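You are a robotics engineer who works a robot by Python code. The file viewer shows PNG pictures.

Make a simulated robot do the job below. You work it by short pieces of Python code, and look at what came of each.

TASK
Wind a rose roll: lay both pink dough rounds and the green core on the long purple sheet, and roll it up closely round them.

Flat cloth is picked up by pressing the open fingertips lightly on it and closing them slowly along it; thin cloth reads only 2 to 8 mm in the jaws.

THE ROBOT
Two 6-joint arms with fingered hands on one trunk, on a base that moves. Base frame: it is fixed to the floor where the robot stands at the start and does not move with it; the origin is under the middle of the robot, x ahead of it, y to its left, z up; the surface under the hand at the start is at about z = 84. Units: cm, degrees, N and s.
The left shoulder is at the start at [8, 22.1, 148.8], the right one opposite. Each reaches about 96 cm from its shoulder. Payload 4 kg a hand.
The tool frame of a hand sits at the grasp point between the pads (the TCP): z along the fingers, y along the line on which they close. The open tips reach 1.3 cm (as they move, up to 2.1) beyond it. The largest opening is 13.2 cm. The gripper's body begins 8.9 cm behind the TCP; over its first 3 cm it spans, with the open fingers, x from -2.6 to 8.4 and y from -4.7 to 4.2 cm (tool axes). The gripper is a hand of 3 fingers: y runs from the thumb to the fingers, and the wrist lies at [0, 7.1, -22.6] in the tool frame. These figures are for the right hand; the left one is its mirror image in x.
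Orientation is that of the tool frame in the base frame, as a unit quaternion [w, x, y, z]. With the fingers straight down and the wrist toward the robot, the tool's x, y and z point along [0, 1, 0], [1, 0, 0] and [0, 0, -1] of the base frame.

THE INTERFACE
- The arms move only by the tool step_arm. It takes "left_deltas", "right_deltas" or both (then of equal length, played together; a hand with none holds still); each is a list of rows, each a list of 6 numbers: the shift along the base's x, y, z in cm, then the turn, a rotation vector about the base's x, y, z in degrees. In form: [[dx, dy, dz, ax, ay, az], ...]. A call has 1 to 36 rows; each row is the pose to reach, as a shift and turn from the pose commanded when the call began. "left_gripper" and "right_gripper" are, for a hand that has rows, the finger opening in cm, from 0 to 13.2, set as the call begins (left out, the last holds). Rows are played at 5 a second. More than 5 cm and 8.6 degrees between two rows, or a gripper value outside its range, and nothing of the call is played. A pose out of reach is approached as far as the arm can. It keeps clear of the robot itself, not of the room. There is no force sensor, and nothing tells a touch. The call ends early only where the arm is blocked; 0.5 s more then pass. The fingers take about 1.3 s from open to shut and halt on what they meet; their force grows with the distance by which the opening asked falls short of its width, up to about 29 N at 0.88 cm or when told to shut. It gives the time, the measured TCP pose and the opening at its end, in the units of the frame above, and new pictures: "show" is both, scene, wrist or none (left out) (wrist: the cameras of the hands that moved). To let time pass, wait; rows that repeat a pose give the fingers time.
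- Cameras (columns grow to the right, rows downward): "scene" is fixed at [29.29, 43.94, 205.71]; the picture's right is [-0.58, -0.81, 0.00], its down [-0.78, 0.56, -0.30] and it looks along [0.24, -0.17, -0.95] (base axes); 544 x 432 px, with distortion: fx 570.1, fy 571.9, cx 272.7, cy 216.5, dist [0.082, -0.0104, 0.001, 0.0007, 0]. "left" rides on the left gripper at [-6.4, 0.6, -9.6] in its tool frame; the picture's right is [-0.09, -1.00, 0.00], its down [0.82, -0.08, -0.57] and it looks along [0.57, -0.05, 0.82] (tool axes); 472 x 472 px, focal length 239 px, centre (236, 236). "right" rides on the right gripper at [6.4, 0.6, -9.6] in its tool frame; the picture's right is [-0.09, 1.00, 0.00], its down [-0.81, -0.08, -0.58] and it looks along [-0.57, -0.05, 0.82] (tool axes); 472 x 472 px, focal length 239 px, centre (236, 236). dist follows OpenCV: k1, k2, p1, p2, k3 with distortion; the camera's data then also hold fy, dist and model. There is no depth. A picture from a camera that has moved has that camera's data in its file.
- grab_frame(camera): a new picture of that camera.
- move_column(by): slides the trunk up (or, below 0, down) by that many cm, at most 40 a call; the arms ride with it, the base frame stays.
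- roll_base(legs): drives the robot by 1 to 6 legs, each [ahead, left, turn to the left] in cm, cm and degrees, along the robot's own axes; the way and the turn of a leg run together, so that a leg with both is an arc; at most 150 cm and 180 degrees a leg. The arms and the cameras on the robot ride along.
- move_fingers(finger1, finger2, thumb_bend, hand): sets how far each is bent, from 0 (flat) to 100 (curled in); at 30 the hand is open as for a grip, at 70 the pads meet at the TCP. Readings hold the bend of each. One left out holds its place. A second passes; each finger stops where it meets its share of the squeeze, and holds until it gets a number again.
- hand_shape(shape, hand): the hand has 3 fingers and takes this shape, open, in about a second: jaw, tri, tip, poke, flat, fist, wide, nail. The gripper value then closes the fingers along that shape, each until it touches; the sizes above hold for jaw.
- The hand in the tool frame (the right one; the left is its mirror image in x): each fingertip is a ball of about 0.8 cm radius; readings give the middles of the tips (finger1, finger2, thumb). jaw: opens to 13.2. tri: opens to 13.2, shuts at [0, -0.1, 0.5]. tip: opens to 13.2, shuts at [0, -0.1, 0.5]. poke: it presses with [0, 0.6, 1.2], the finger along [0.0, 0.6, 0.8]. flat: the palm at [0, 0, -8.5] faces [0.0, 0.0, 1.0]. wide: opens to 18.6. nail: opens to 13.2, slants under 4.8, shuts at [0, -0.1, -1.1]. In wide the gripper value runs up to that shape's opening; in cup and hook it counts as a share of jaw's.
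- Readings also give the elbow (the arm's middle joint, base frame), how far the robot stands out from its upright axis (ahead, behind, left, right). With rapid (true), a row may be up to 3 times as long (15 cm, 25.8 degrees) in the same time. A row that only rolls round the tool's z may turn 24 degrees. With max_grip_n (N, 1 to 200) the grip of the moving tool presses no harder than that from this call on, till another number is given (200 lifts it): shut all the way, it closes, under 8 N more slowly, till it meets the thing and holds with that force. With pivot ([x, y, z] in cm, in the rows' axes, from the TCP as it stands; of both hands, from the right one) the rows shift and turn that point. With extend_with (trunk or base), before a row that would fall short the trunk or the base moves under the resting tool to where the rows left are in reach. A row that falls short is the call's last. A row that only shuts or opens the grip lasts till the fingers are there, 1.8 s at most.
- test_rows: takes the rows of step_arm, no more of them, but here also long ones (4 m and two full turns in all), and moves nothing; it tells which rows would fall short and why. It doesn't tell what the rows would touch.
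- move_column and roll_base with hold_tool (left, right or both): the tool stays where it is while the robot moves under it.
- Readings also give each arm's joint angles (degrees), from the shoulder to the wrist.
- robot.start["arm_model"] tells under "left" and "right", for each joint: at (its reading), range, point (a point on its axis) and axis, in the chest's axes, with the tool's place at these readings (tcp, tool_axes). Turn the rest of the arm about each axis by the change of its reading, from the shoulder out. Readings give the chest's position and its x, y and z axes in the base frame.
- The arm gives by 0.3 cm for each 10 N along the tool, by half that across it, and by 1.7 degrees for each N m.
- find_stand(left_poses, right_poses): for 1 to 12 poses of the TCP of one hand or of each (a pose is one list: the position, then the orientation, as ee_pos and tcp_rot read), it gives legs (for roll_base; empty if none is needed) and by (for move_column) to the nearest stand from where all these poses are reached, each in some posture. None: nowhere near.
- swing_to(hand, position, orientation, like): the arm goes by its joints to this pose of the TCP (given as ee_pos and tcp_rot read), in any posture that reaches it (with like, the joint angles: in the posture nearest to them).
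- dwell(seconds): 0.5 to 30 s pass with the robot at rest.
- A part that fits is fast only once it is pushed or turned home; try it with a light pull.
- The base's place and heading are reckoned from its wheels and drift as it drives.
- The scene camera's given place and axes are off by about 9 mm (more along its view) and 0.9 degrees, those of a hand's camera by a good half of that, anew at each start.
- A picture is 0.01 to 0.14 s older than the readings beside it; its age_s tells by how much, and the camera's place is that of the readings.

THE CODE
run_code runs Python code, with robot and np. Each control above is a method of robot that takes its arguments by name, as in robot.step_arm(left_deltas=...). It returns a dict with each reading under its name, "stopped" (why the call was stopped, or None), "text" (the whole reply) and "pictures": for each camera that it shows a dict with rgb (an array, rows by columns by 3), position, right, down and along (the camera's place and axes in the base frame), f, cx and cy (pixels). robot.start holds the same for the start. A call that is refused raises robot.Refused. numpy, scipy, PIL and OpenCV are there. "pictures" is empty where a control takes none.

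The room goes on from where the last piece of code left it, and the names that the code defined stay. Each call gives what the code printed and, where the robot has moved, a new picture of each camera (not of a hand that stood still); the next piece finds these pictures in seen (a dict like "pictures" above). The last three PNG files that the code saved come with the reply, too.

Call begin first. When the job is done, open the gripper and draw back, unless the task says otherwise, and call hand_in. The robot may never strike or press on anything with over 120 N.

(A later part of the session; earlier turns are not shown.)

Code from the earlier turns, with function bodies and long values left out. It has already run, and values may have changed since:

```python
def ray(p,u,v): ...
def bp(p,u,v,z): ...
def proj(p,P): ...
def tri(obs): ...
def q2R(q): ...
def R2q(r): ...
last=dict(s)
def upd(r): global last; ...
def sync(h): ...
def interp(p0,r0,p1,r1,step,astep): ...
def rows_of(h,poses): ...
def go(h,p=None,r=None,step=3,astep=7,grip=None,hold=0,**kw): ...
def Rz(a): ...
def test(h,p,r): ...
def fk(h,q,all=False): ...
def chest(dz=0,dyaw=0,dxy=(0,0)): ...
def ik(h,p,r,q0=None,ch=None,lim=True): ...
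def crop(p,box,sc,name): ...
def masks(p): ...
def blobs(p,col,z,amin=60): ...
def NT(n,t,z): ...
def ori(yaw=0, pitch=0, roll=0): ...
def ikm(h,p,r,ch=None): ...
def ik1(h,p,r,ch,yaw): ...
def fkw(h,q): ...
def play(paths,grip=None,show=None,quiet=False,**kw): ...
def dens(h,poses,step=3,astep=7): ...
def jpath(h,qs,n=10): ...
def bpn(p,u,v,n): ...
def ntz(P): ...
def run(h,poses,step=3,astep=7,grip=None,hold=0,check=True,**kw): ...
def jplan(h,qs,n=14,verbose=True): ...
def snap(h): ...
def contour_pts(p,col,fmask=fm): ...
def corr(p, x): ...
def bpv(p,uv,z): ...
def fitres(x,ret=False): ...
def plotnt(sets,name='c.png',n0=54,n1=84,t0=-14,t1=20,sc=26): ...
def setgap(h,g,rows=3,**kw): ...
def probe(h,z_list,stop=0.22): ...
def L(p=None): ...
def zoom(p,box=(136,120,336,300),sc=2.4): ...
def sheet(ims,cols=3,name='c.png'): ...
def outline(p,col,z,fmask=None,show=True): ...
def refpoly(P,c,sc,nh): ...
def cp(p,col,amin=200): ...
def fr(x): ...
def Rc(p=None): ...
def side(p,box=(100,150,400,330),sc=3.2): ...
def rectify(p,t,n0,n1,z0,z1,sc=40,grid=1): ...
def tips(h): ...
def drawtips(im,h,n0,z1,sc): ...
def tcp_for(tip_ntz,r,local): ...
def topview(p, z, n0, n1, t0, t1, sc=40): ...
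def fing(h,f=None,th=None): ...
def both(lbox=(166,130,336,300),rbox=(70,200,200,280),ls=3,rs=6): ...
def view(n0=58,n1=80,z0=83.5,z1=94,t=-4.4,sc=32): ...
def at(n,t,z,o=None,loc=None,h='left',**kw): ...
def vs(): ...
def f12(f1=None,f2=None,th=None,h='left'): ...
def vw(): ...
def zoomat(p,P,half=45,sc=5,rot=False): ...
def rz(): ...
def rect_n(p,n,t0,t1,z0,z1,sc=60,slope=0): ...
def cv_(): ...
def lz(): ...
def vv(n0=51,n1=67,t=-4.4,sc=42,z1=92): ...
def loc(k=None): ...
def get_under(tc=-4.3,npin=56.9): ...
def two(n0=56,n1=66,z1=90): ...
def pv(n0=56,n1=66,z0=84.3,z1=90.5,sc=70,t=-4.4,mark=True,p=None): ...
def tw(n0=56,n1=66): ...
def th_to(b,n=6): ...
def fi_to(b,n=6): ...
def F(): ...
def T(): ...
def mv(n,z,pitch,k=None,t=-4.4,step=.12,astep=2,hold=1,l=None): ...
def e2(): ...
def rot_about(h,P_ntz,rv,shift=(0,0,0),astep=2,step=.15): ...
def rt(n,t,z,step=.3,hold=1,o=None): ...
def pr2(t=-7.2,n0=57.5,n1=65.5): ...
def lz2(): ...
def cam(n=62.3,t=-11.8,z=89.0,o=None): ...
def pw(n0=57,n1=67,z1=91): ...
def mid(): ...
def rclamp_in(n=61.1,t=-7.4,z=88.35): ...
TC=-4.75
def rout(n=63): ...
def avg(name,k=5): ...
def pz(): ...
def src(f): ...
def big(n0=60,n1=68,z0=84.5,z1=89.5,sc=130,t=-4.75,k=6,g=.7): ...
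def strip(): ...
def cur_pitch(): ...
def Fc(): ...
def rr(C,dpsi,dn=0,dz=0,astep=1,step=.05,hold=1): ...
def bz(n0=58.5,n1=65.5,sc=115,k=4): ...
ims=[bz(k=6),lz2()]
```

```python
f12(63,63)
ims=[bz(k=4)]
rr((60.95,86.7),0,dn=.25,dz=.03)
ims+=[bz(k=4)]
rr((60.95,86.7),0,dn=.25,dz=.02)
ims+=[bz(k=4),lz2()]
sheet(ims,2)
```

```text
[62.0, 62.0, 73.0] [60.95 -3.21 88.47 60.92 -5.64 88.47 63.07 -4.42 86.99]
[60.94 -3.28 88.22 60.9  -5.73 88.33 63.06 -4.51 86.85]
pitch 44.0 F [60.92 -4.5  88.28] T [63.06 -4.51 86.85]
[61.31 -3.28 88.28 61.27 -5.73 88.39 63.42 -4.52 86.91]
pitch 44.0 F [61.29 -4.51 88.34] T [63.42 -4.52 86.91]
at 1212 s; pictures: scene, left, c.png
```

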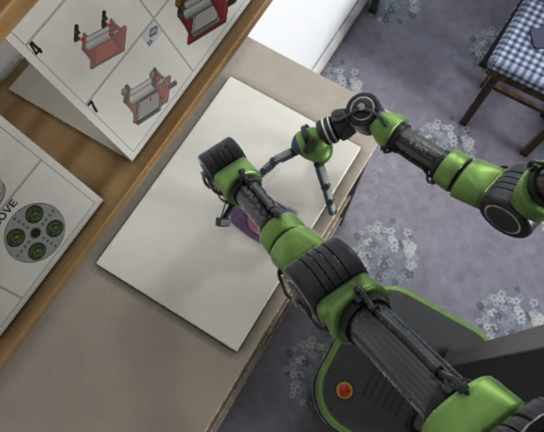

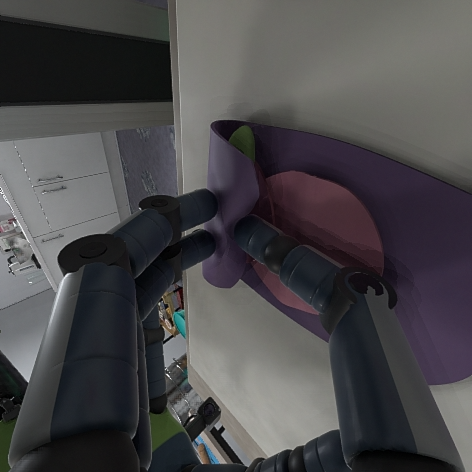

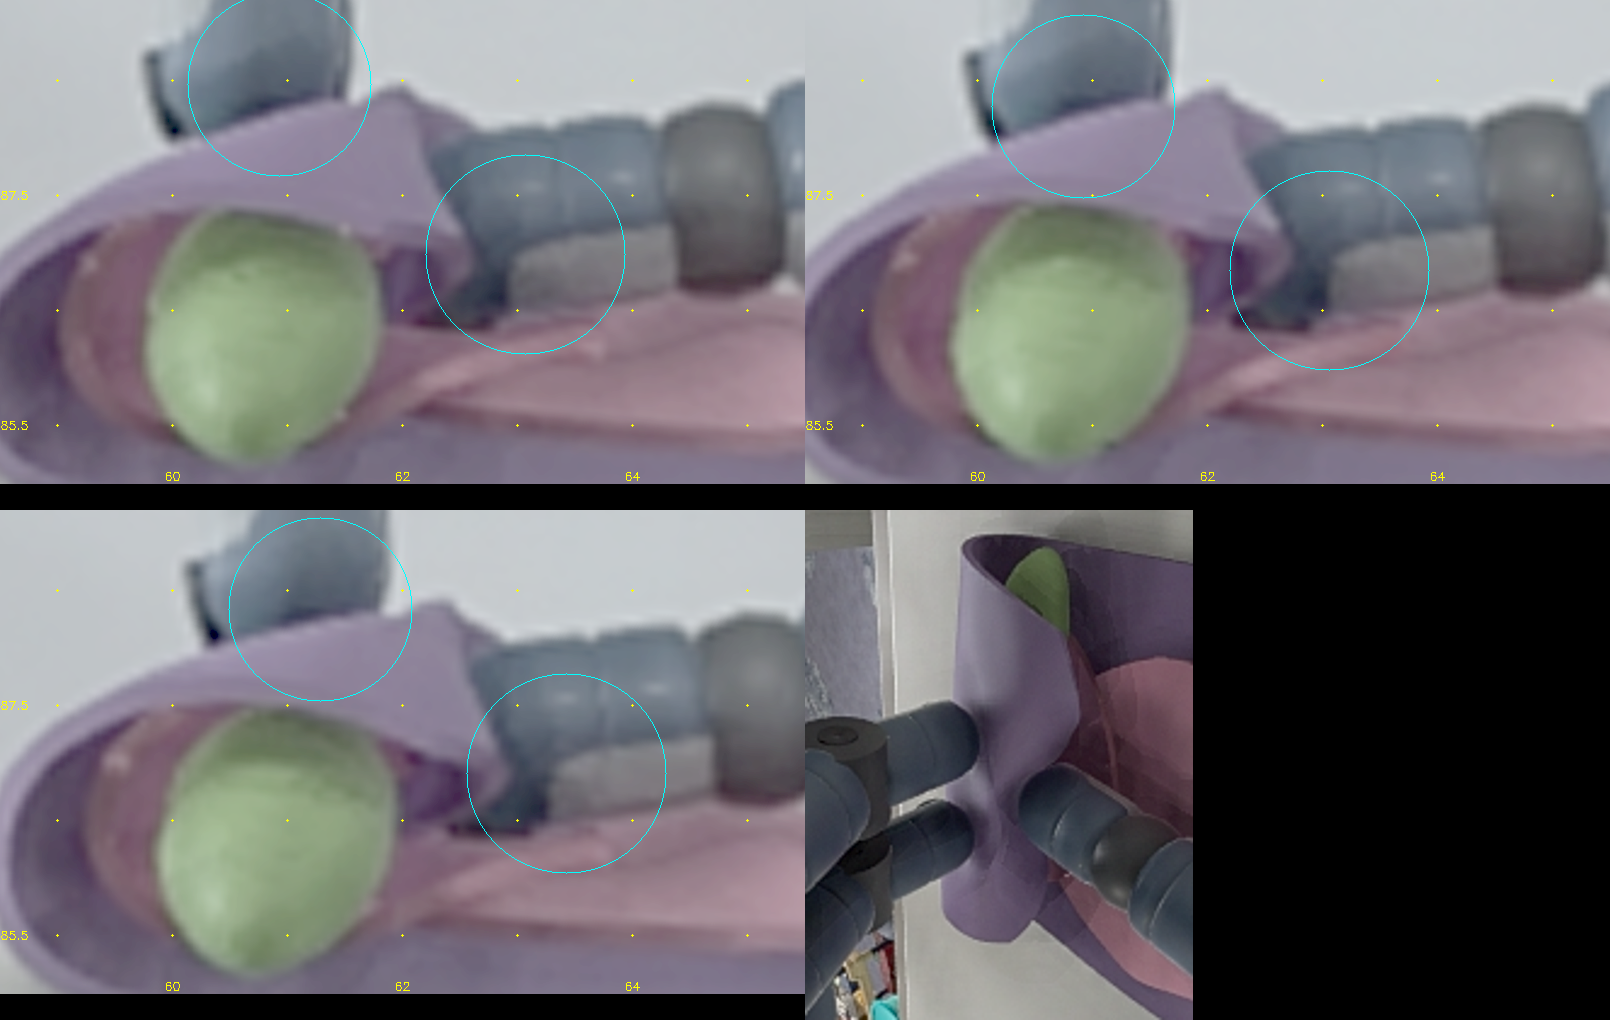

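```python
ims=[]
for i in range(3):
    rr((60.95,86.7),0,dn=.27,dz=0)
    ims+=[bz(59,66,k=4)]
sheet(ims+[lz2()],2)
```

```text
[61.57 -3.29 88.32 61.52 -5.74 88.43 63.68 -4.53 86.95]
pitch 44.0 F [61.55 -4.52 88.38] T [63.68 -4.53 86.95]
[61.89 -3.19 88.37 61.85 -5.64 88.47 64.01 -4.43 86.99]
pitch 44.0 F [61.87 -4.42 88.42] T [64.01 -4.43 86.99]
[61.96 -3.18 88.4  62.09 -5.63 88.5  64.08 -4.41 87.01]
pitch 44.0 F [62.02 -4.41 88.45] T [64.08 -4.41 87.01]
at 1216 s; pictures: scene, left, c.png
```

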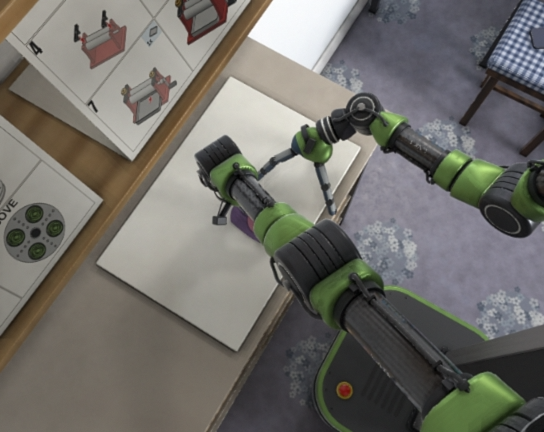

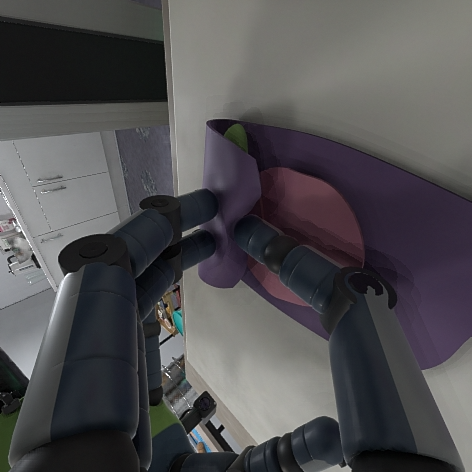

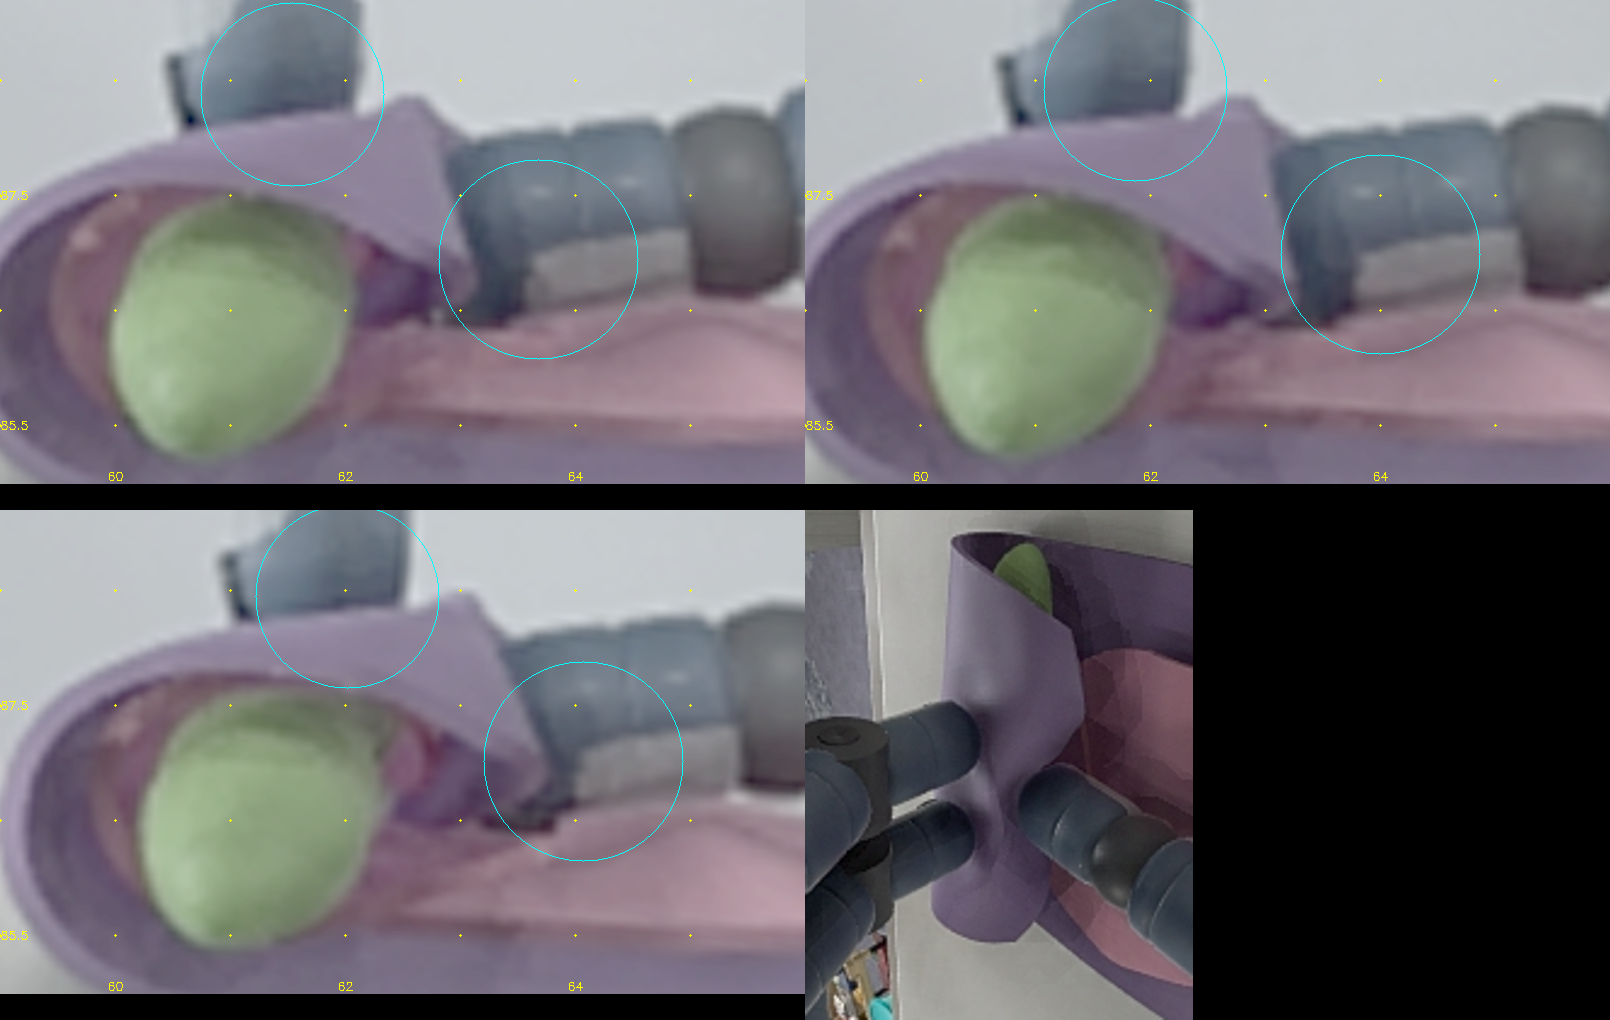

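```python
ims=[]
for b in (72,71,70):
    f=F(); rr((f[0],f[2]),-3,hold=0)
    f12(th=b)
ims+=[bz(59,66,k=4)]
for b in (69,68):
    f=F(); rr((f[0],f[2]),-3,hold=0)
    f12(th=b)
ims+=[bz(59,66,k=4)]
sheet(ims+[lz2()],2)
```

```text
[62.07 -3.08 88.44 62.19 -5.53 88.54 64.25 -4.3  87.17]
pitch 41.0 F [62.13 -4.31 88.49] T [64.25 -4.3  87.17]
[62.0, 63.0, 74.0] [62.05 -3.1  88.45 62.17 -5.56 88.54 64.33 -4.32 87.  ]
[62.05 -3.16 88.34 62.17 -5.61 88.44 64.4  -4.37 87.02]
pitch 38.0 F [62.11 -4.38 88.39] T [64.4  -4.37 87.02]
[63.0, 63.0, 72.0] [62.06 -3.16 88.36 62.17 -5.61 88.46 64.42 -4.53 86.96]
[62.   -3.21 88.24 62.12 -5.66 88.35 64.43 -4.58 86.96]
pitch 35.0 F [62.06 -4.43 88.29] T [64.43 -4.58 86.96]
[63.0, 63.0, 70.0] [61.98 -3.25 88.27 62.1  -5.7  88.38 64.48 -4.55 86.76]
[62.18 -3.18 88.39 62.28 -5.63 88.51 64.74 -4.48 87.02]
pitch 32.0 F [62.23 -4.41 88.45] T [64.74 -4.48 87.02]
[63.0, 63.0, 69.0] [62.19 -3.17 88.39 62.29 -5.63 88.51 64.9  -4.47 86.91]
[62.24 -3.21 88.35 62.34 -5.66 88.49 65.02 -4.51 87.03]
pitch 29.0 F [62.29 -4.43 88.42] T [65.02 -4.51 87.03]
[63.0, 63.0, 68.0] [62.22 -3.22 88.34 62.32 -5.67 88.48 65.1  -4.51 87.02]
at 1228 s; pictures: scene, left, c.png
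```

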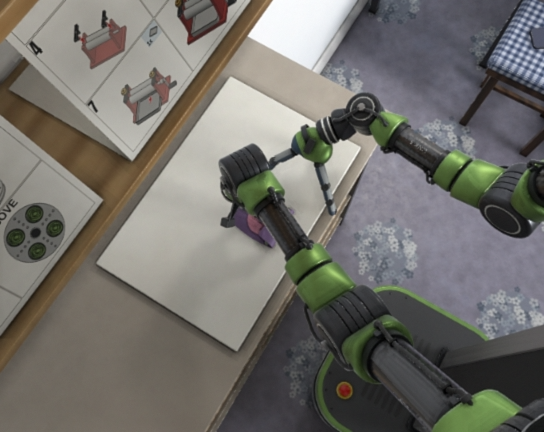

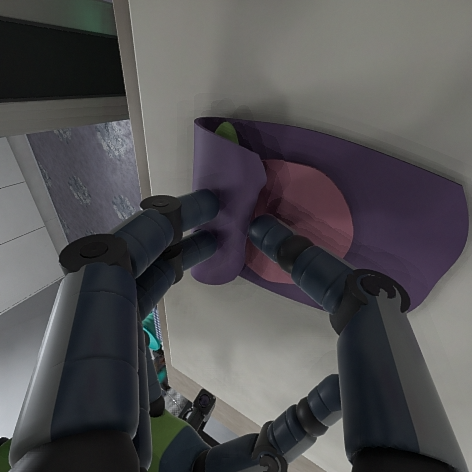

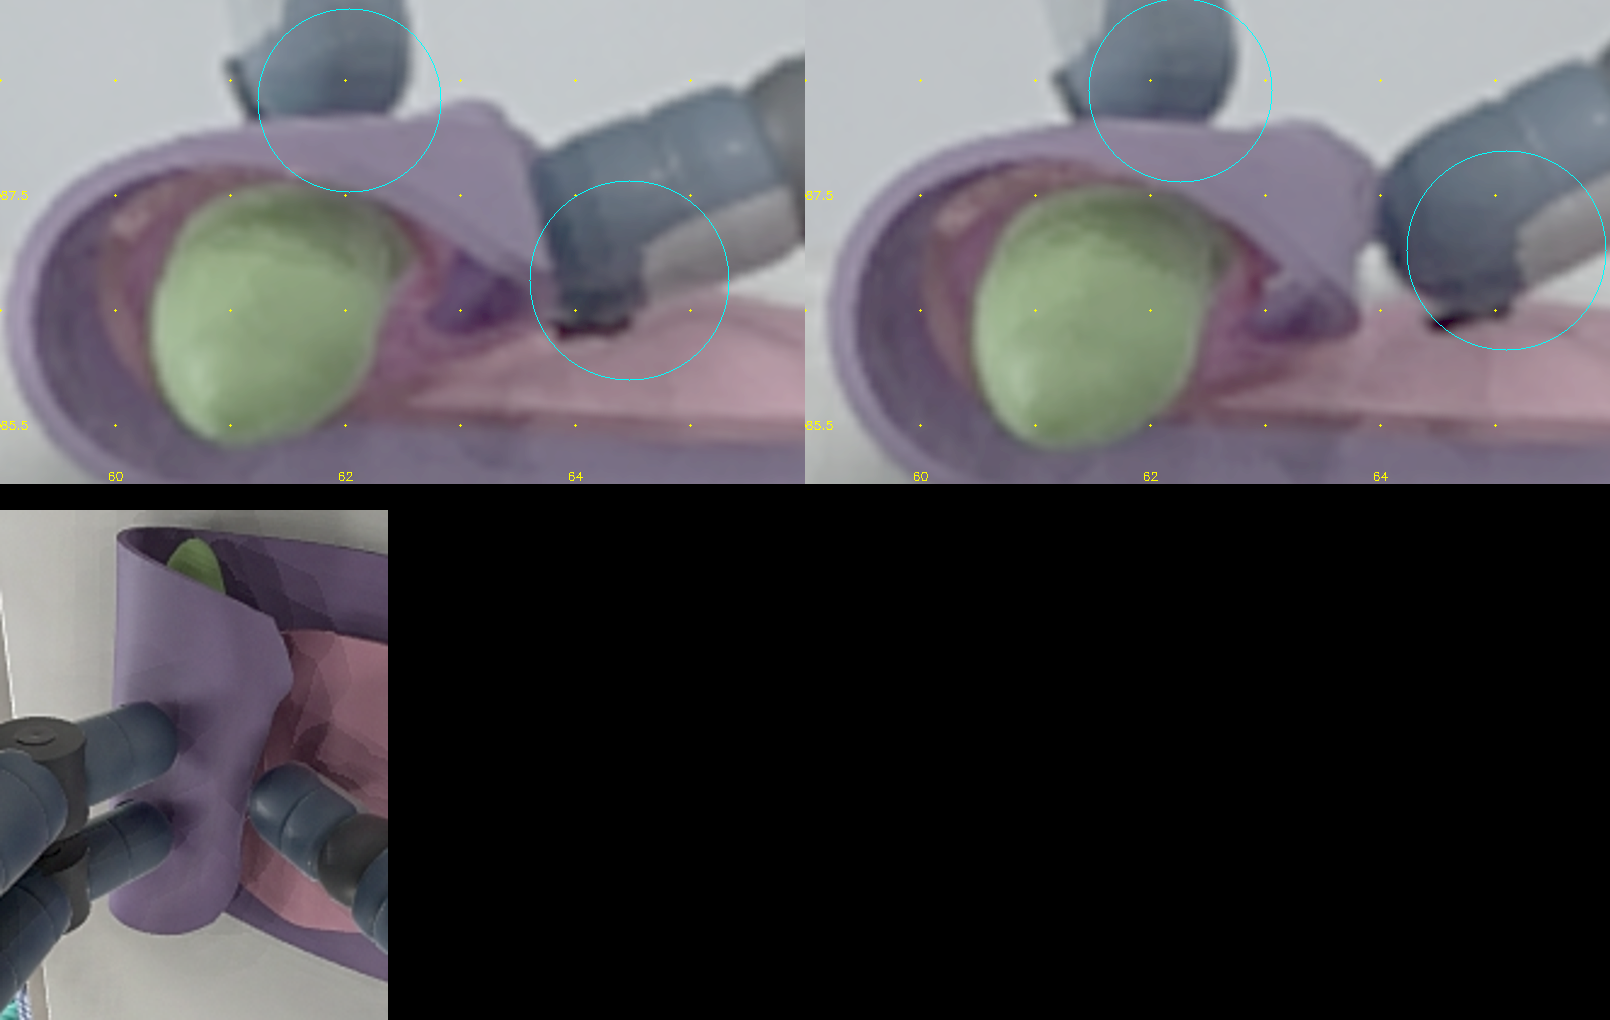

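```python
print(Fc(),F())
ims=[]
mv(61.6,88.52,21,t=TC+.15,step=.06,astep=1,hold=1)
ims+=[bz(58.5,65.5,k=4)]
mv(60.9,88.48,14,t=TC+.15,step=.06,astep=1,hold=1)
ims+=[bz(58.5,65.5,k=4)]
mv(60.3,88.38,8,t=TC+.15,step=.06,astep=1,hold=1)
ims+=[bz(58.5,65.5,k=4)]
sheet(ims+[lz2()],2)
```

```text
[62.17 -4.6  88.56] [62.27 -4.45 88.41]
bend [63.0, 63.0, 68.0] F [61.52 -4.42 88.32] T [64.51 -4.48 87.33]
bend [63.0, 63.0, 68.0] F [60.95 -4.49 88.19] T [64.05 -4.55 87.58]
bend [63.0, 63.0, 68.0] F [60.29 -4.43 88.14] T [63.43 -4.49 87.85]
at 1236 s; pictures: scene, left, c.png
```

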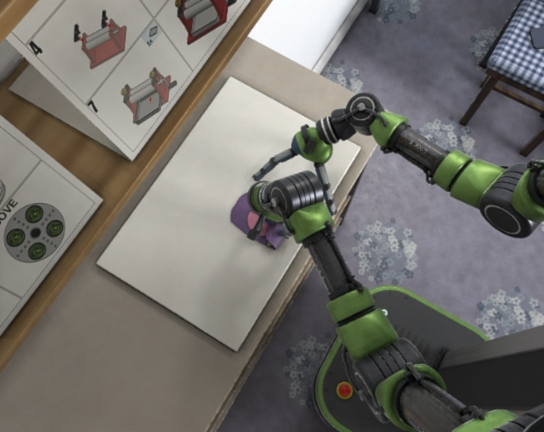

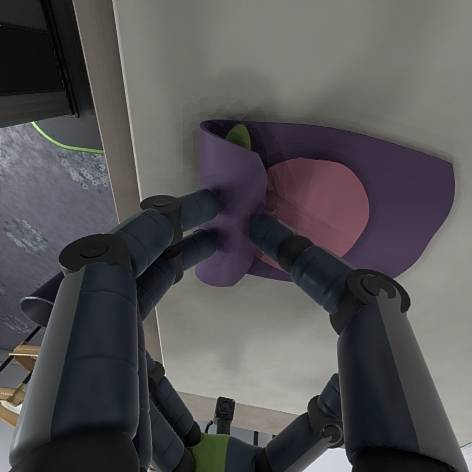

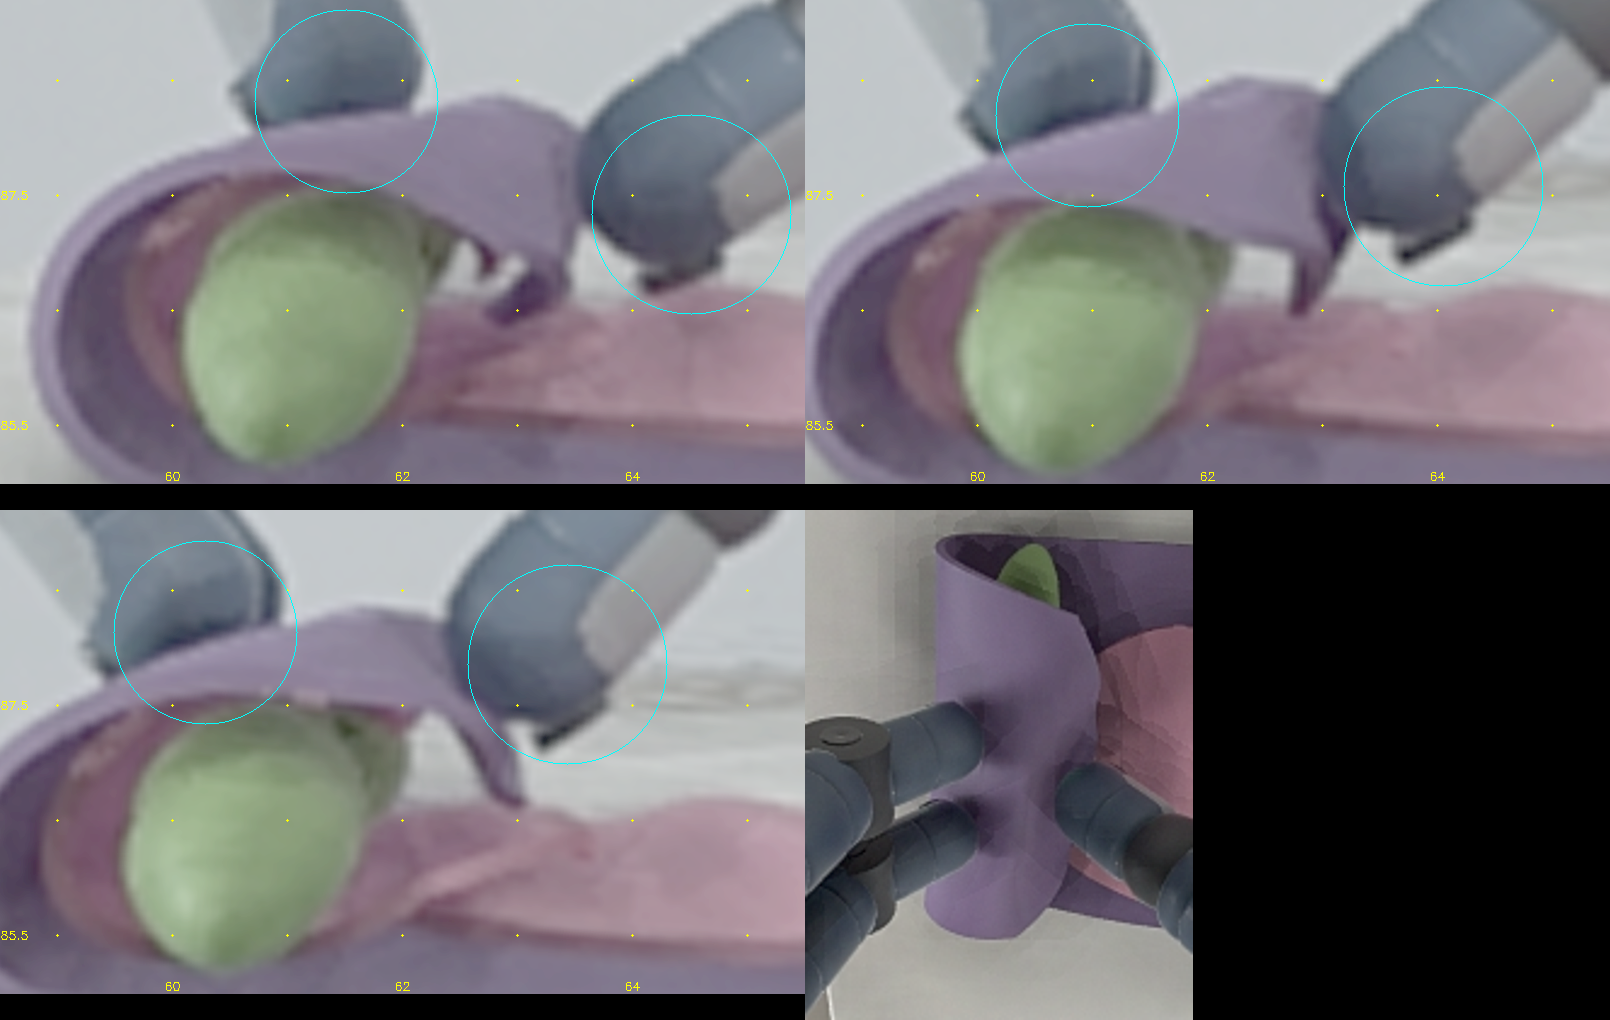

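```python
ims=[]
mv(60.22,88.36,-3,t=TC+.15,step=.06,astep=1,hold=1)
ims+=[bz(58.5,65.5,k=3)]
f12(th=71); f12(th=73)
ims+=[bz(58.5,65.5,k=3)]
mv(60.15,88.34,6,t=TC+.15,step=.06,astep=1,hold=1)
ims+=[bz(58.5,65.5,k=3)]
sheet(ims+[lz2()],2)
```

```text
bend [63.0, 63.0, 68.0] F [60.06 -4.35 88.26] T [63.2  -4.41 88.57]
[63.0, 63.0, 71.0] [60.06 -3.13 88.19 60.08 -5.58 88.35 62.82 -4.35 88.65]
[63.0, 63.0, 73.0] [60.06 -3.13 88.19 60.08 -5.58 88.35 62.6  -4.4  88.74]
bend [63.0, 63.0, 73.0] F [60.15 -4.48 88.22] T [62.72 -4.52 88.32]
at 1242 s; pictures: scene, left, c.png
```

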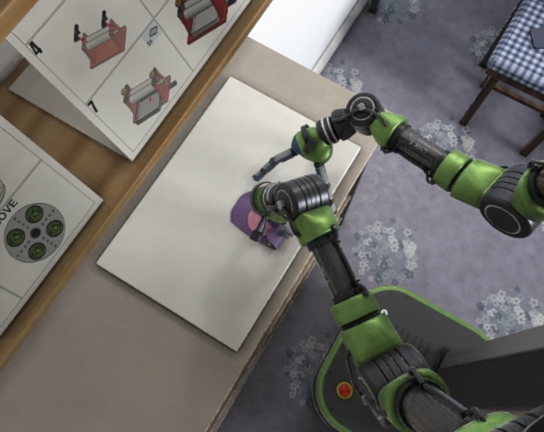

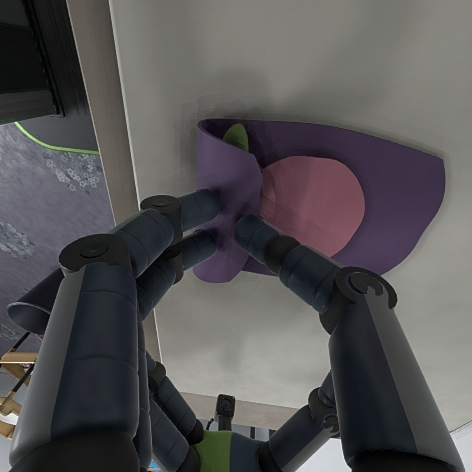

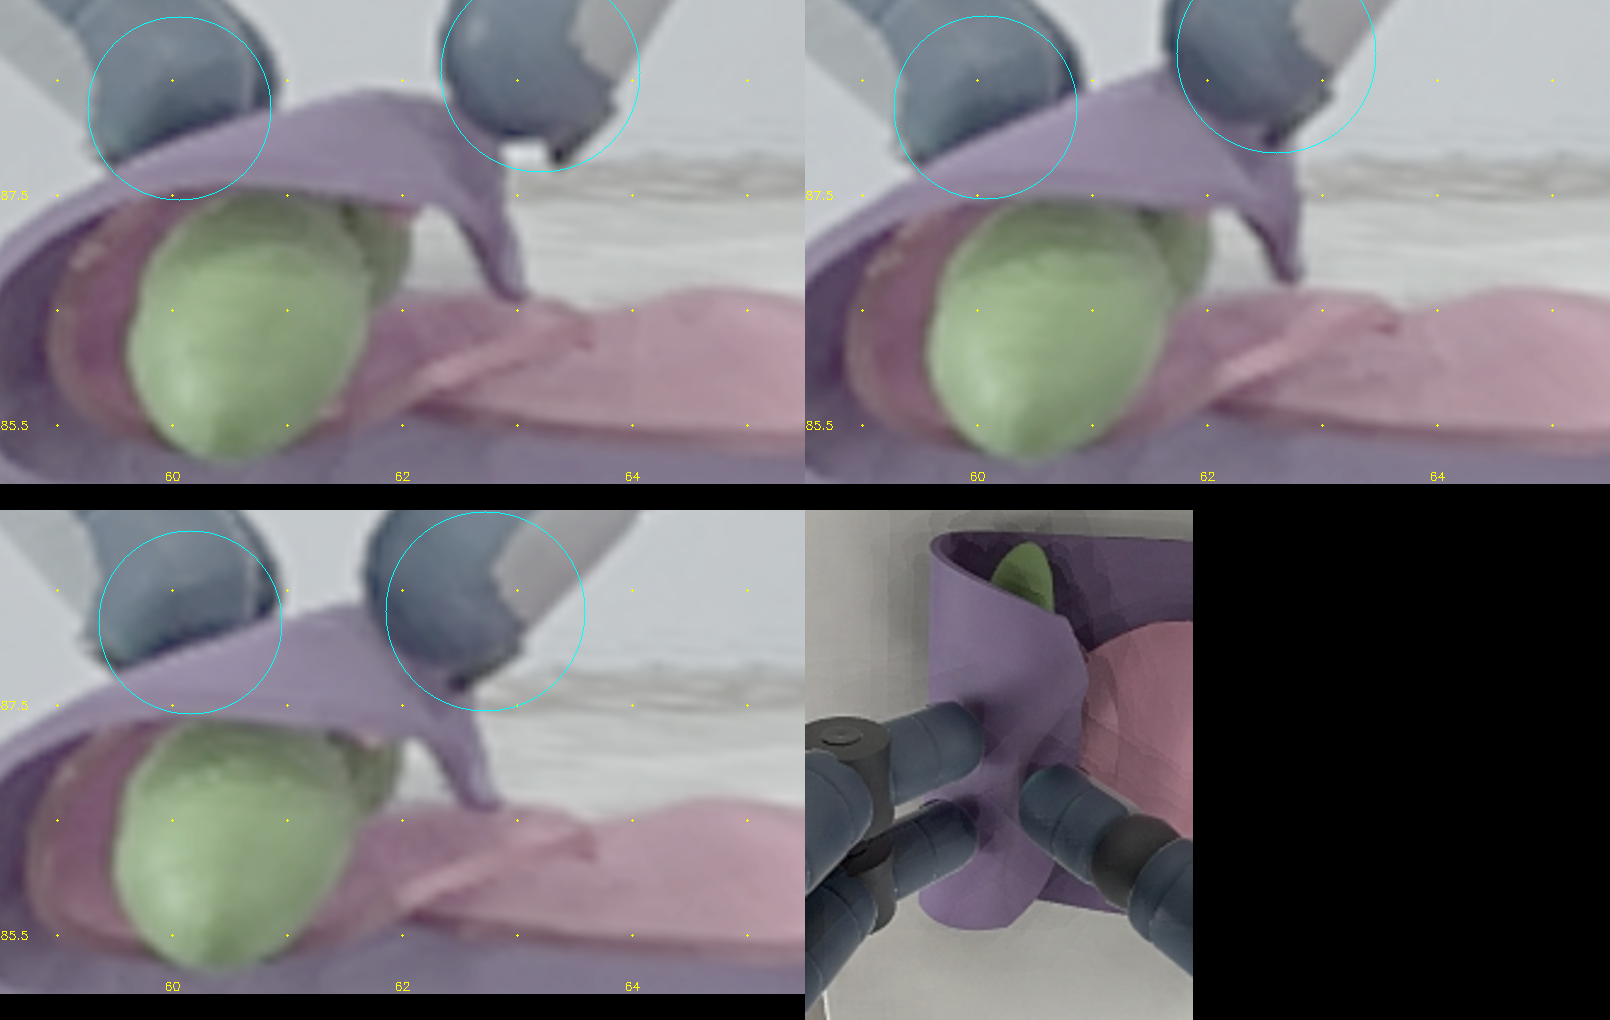

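```python
ims=[]
rr((61.0,86.75),12,dn=-.45,dz=-.03)
ims+=[bz(58,65,k=3)]
rr((60.65,86.72),10,dn=-.25,dz=-.03)
ims+=[bz(58,65,k=3)]
sheet(ims+[lz2()],2)
```

```text
[60.01 -3.33 88.16 60.09 -5.78 88.31 62.47 -4.62 87.81]
pitch 18.0 F [60.05 -4.55 88.24] T [62.47 -4.62 87.81]
[60.03 -3.32 88.28 60.13 -5.77 88.41 62.38 -4.61 87.5 ]
pitch 28.0 F [60.08 -4.54 88.35] T [62.38 -4.61 87.5 ]
at 1248 s; pictures: scene, left, c.png
```

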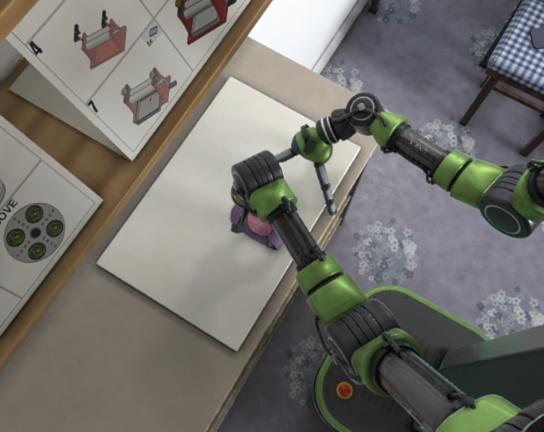

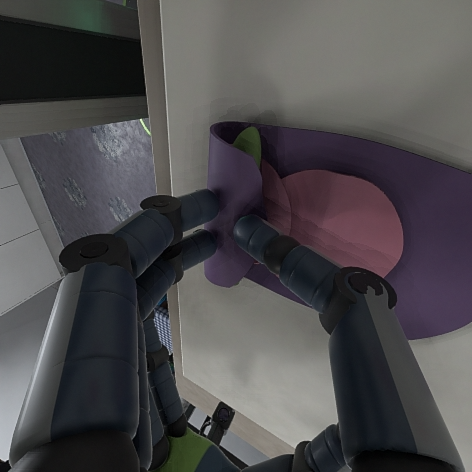

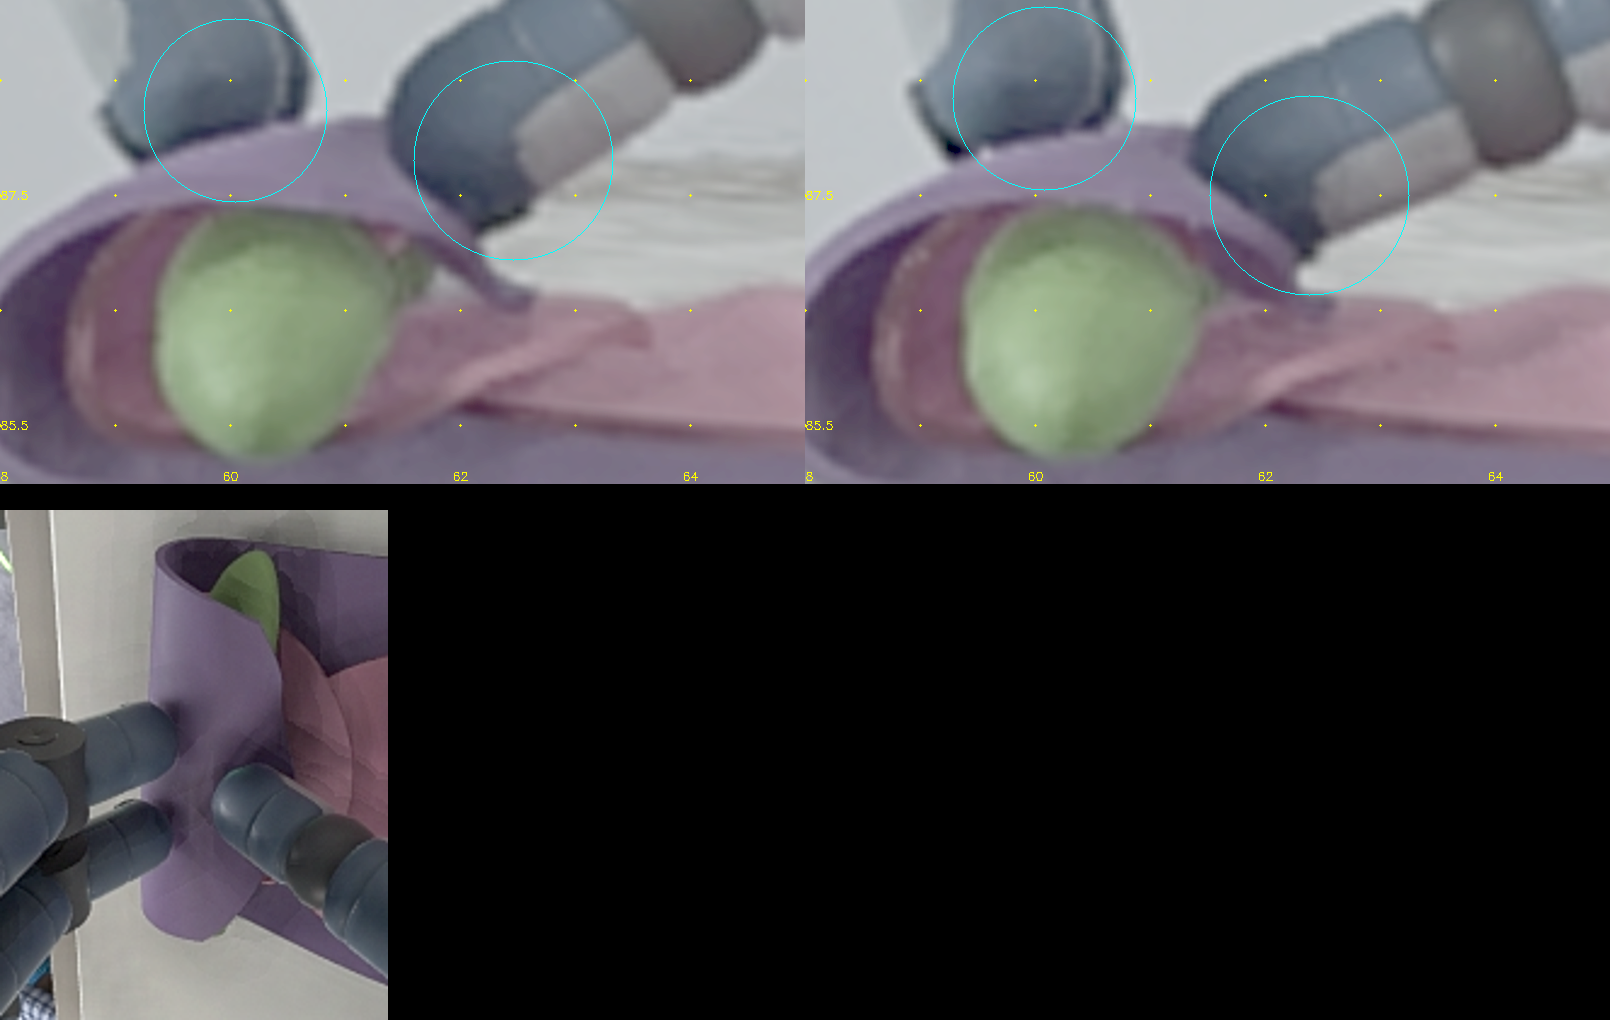

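```python
ims=[]
f=F(); rr((f[0],f[2]),-7,dn=-.05,hold=0)
f12(th=70)
f=F(); rr((f[0],f[2]),-6,dn=-.05,hold=0)
f12(th=66); f12(th=64)
ims+=[bz(58,65,k=4)]
sheet(ims+[lz2()],2)
```

```text
[59.97 -3.24 88.27 60.05 -5.69 88.42 62.4  -4.54 87.79]
pitch 21.0 F [60.01 -4.47 88.35] T [62.4  -4.54 87.79]
[63.0, 63.0, 70.0] [59.97 -3.23 88.26 60.05 -5.68 88.41 62.71 -4.47 87.51]
[59.92 -3.18 88.09 59.99 -5.63 88.24 62.73 -4.42 87.63]
pitch 15.0 F [59.96 -4.41 88.16] T [62.73 -4.42 87.63]
[63.0, 63.0, 67.0] [59.93 -3.19 88.11 60.   -5.64 88.26 63.39 -4.43 87.43]
[63.0, 63.0, 64.0] [59.93 -3.19 88.11 60.   -5.64 88.26 63.81 -4.45 87.33]
at 1254 s; pictures: scene, left, c.png
```

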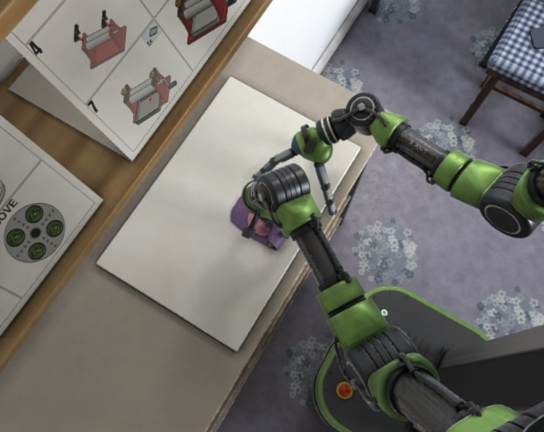

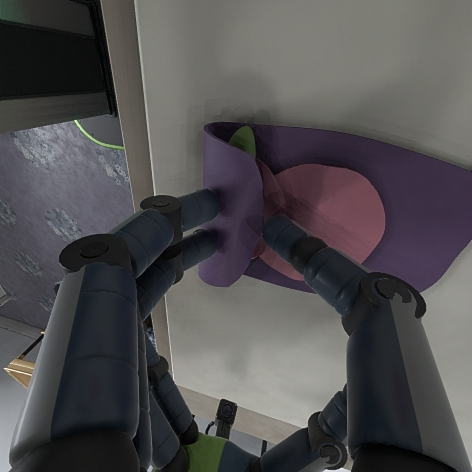

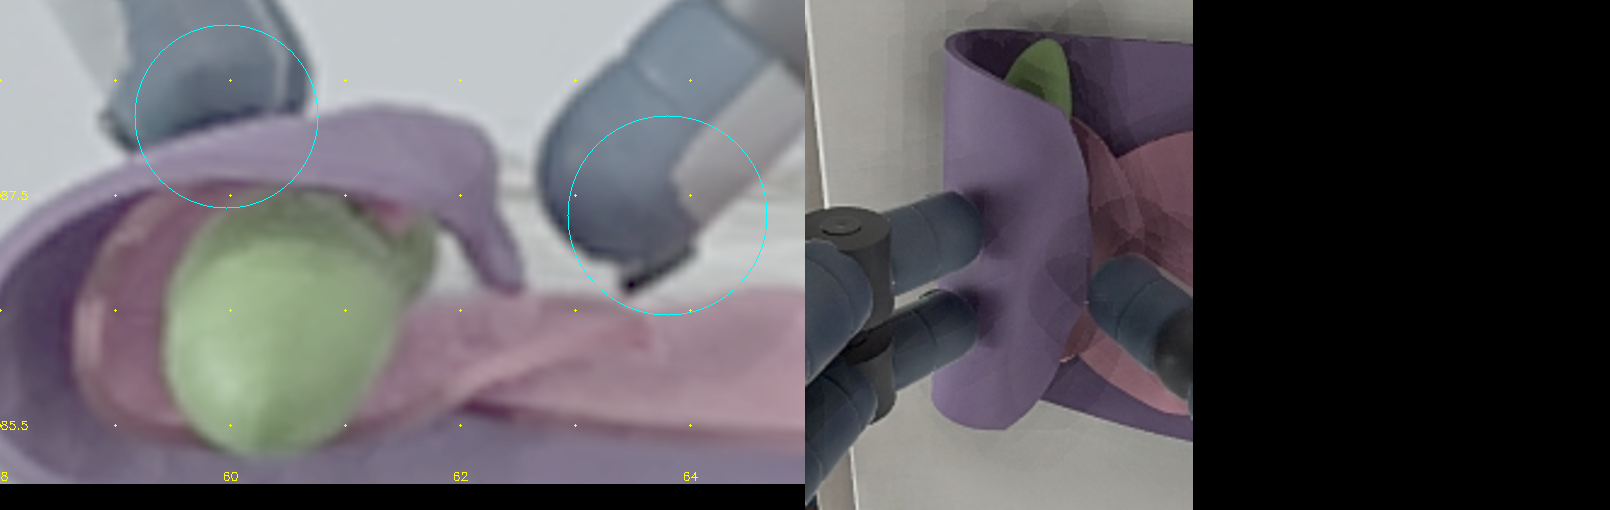

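```python
print(Fc(),F())
ims=[]
f12(th=66)
mv(60.35,88.5,23,t=TC+.15,step=.06,astep=1,hold=1)
f12(th=68)
ims+=[bz(58,65,k=4)]
mv(60.6,88.55,30,t=TC+.15,step=.06,astep=1,hold=1)
ims+=[bz(58,65,k=4)]
sheet(ims+[lz2()],2)
```

```text
[59.95 -4.6  88.51] [59.97 -4.41 88.18]
[63.0, 63.0, 66.0] [59.93 -3.19 88.1  60.   -5.64 88.25 63.54 -4.45 87.43]
bend [63.0, 63.0, 66.0] F [60.32 -4.41 88.35] T [63.75 -4.46 87.1 ]
[63.0, 63.0, 68.0] [60.25 -3.18 88.29 60.33 -5.63 88.42 63.26 -4.45 87.21]
bend [63.0, 63.0, 68.0] F [60.59 -4.53 88.35] T [63.4  -4.58 86.86]
at 1260 s; pictures: scene, left, c.png
```

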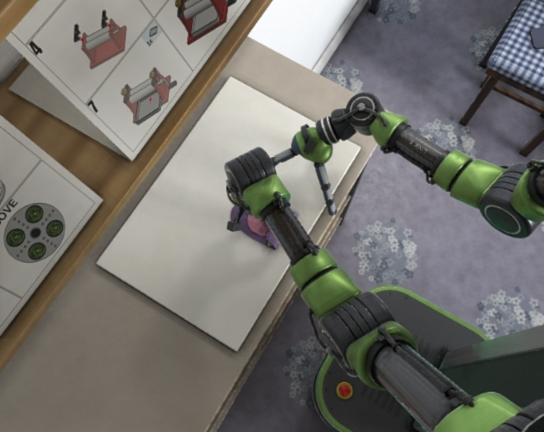

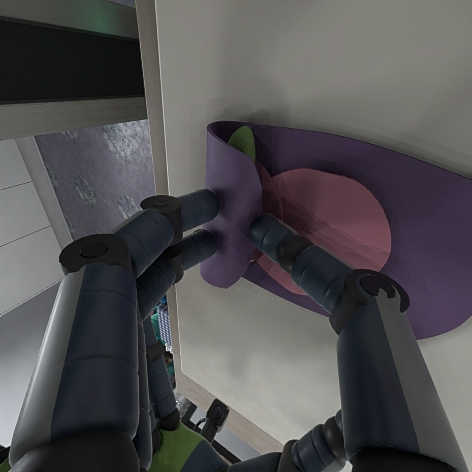

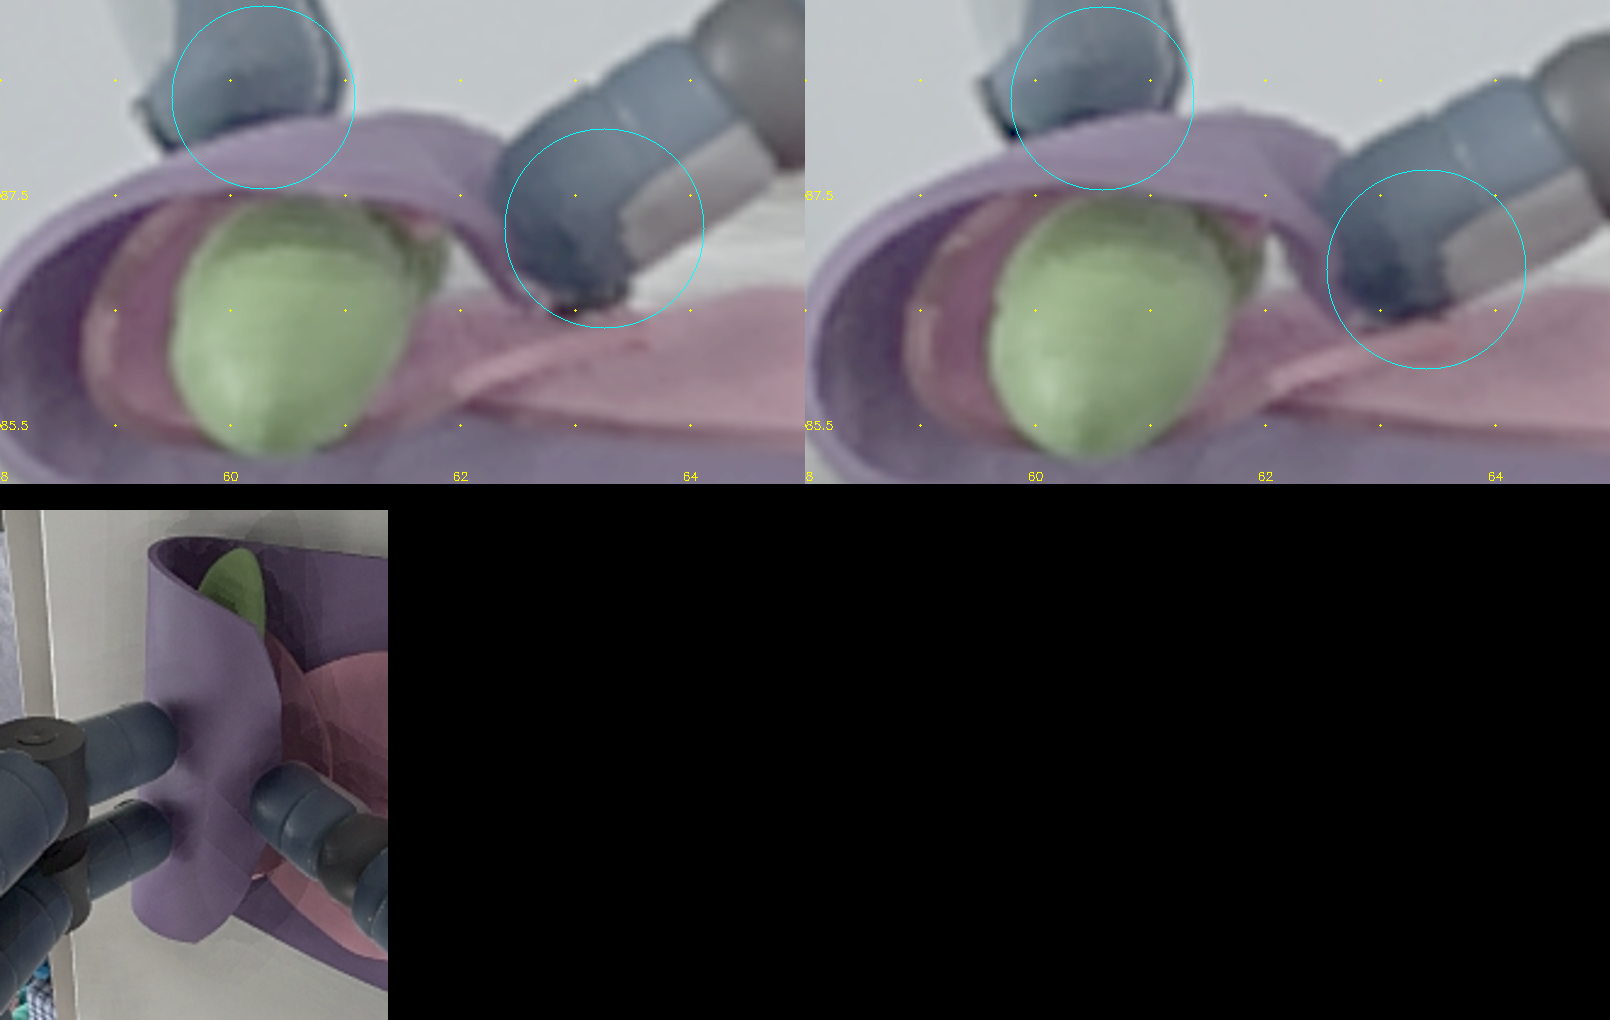

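```python
ims=[]
f12(th=70)
f=F(); rr((f[0],f[2]),4,dn=.03,hold=1)
ims+=[bz(58,65,k=4)]
f12(th=72)
f=F(); rr((f[0],f[2]),4,dn=.05,hold=1)
ims+=[bz(58,65,k=4)]
f12(th=74)
f=F(); rr((f[0],f[2]),4,dn=.05,hold=1)
ims+=[bz(58,65,k=4)]
sheet(ims+[lz2()],2)
```

```text
[63.0, 63.0, 70.0] [60.53 -3.3  88.28 60.63 -5.75 88.41 63.18 -4.6  87.  ]
[60.75 -3.24 88.33 60.85 -5.69 88.45 63.3  -4.54 86.88]
pitch 34.0 F [60.8  -4.47 88.39] T [63.3  -4.54 86.88]
[63.0, 63.0, 72.0] [60.75 -3.24 88.34 60.85 -5.69 88.46 63.12 -4.49 87.12]
[60.69 -3.31 88.42 60.8  -5.76 88.52 62.97 -4.56 87.02]
pitch 38.0 F [60.75 -4.54 88.47] T [62.97 -4.56 87.02]
[63.0, 63.0, 75.0] [60.62 -3.14 88.4  60.73 -5.59 88.5  62.81 -4.45 87.38]
[60.66 -3.08 88.31 60.78 -5.53 88.41 62.78 -4.39 87.15]
pitch 42.0 F [60.72 -4.31 88.36] T [62.78 -4.39 87.15]
at 1267 s; pictures: scene, left, c.png
```

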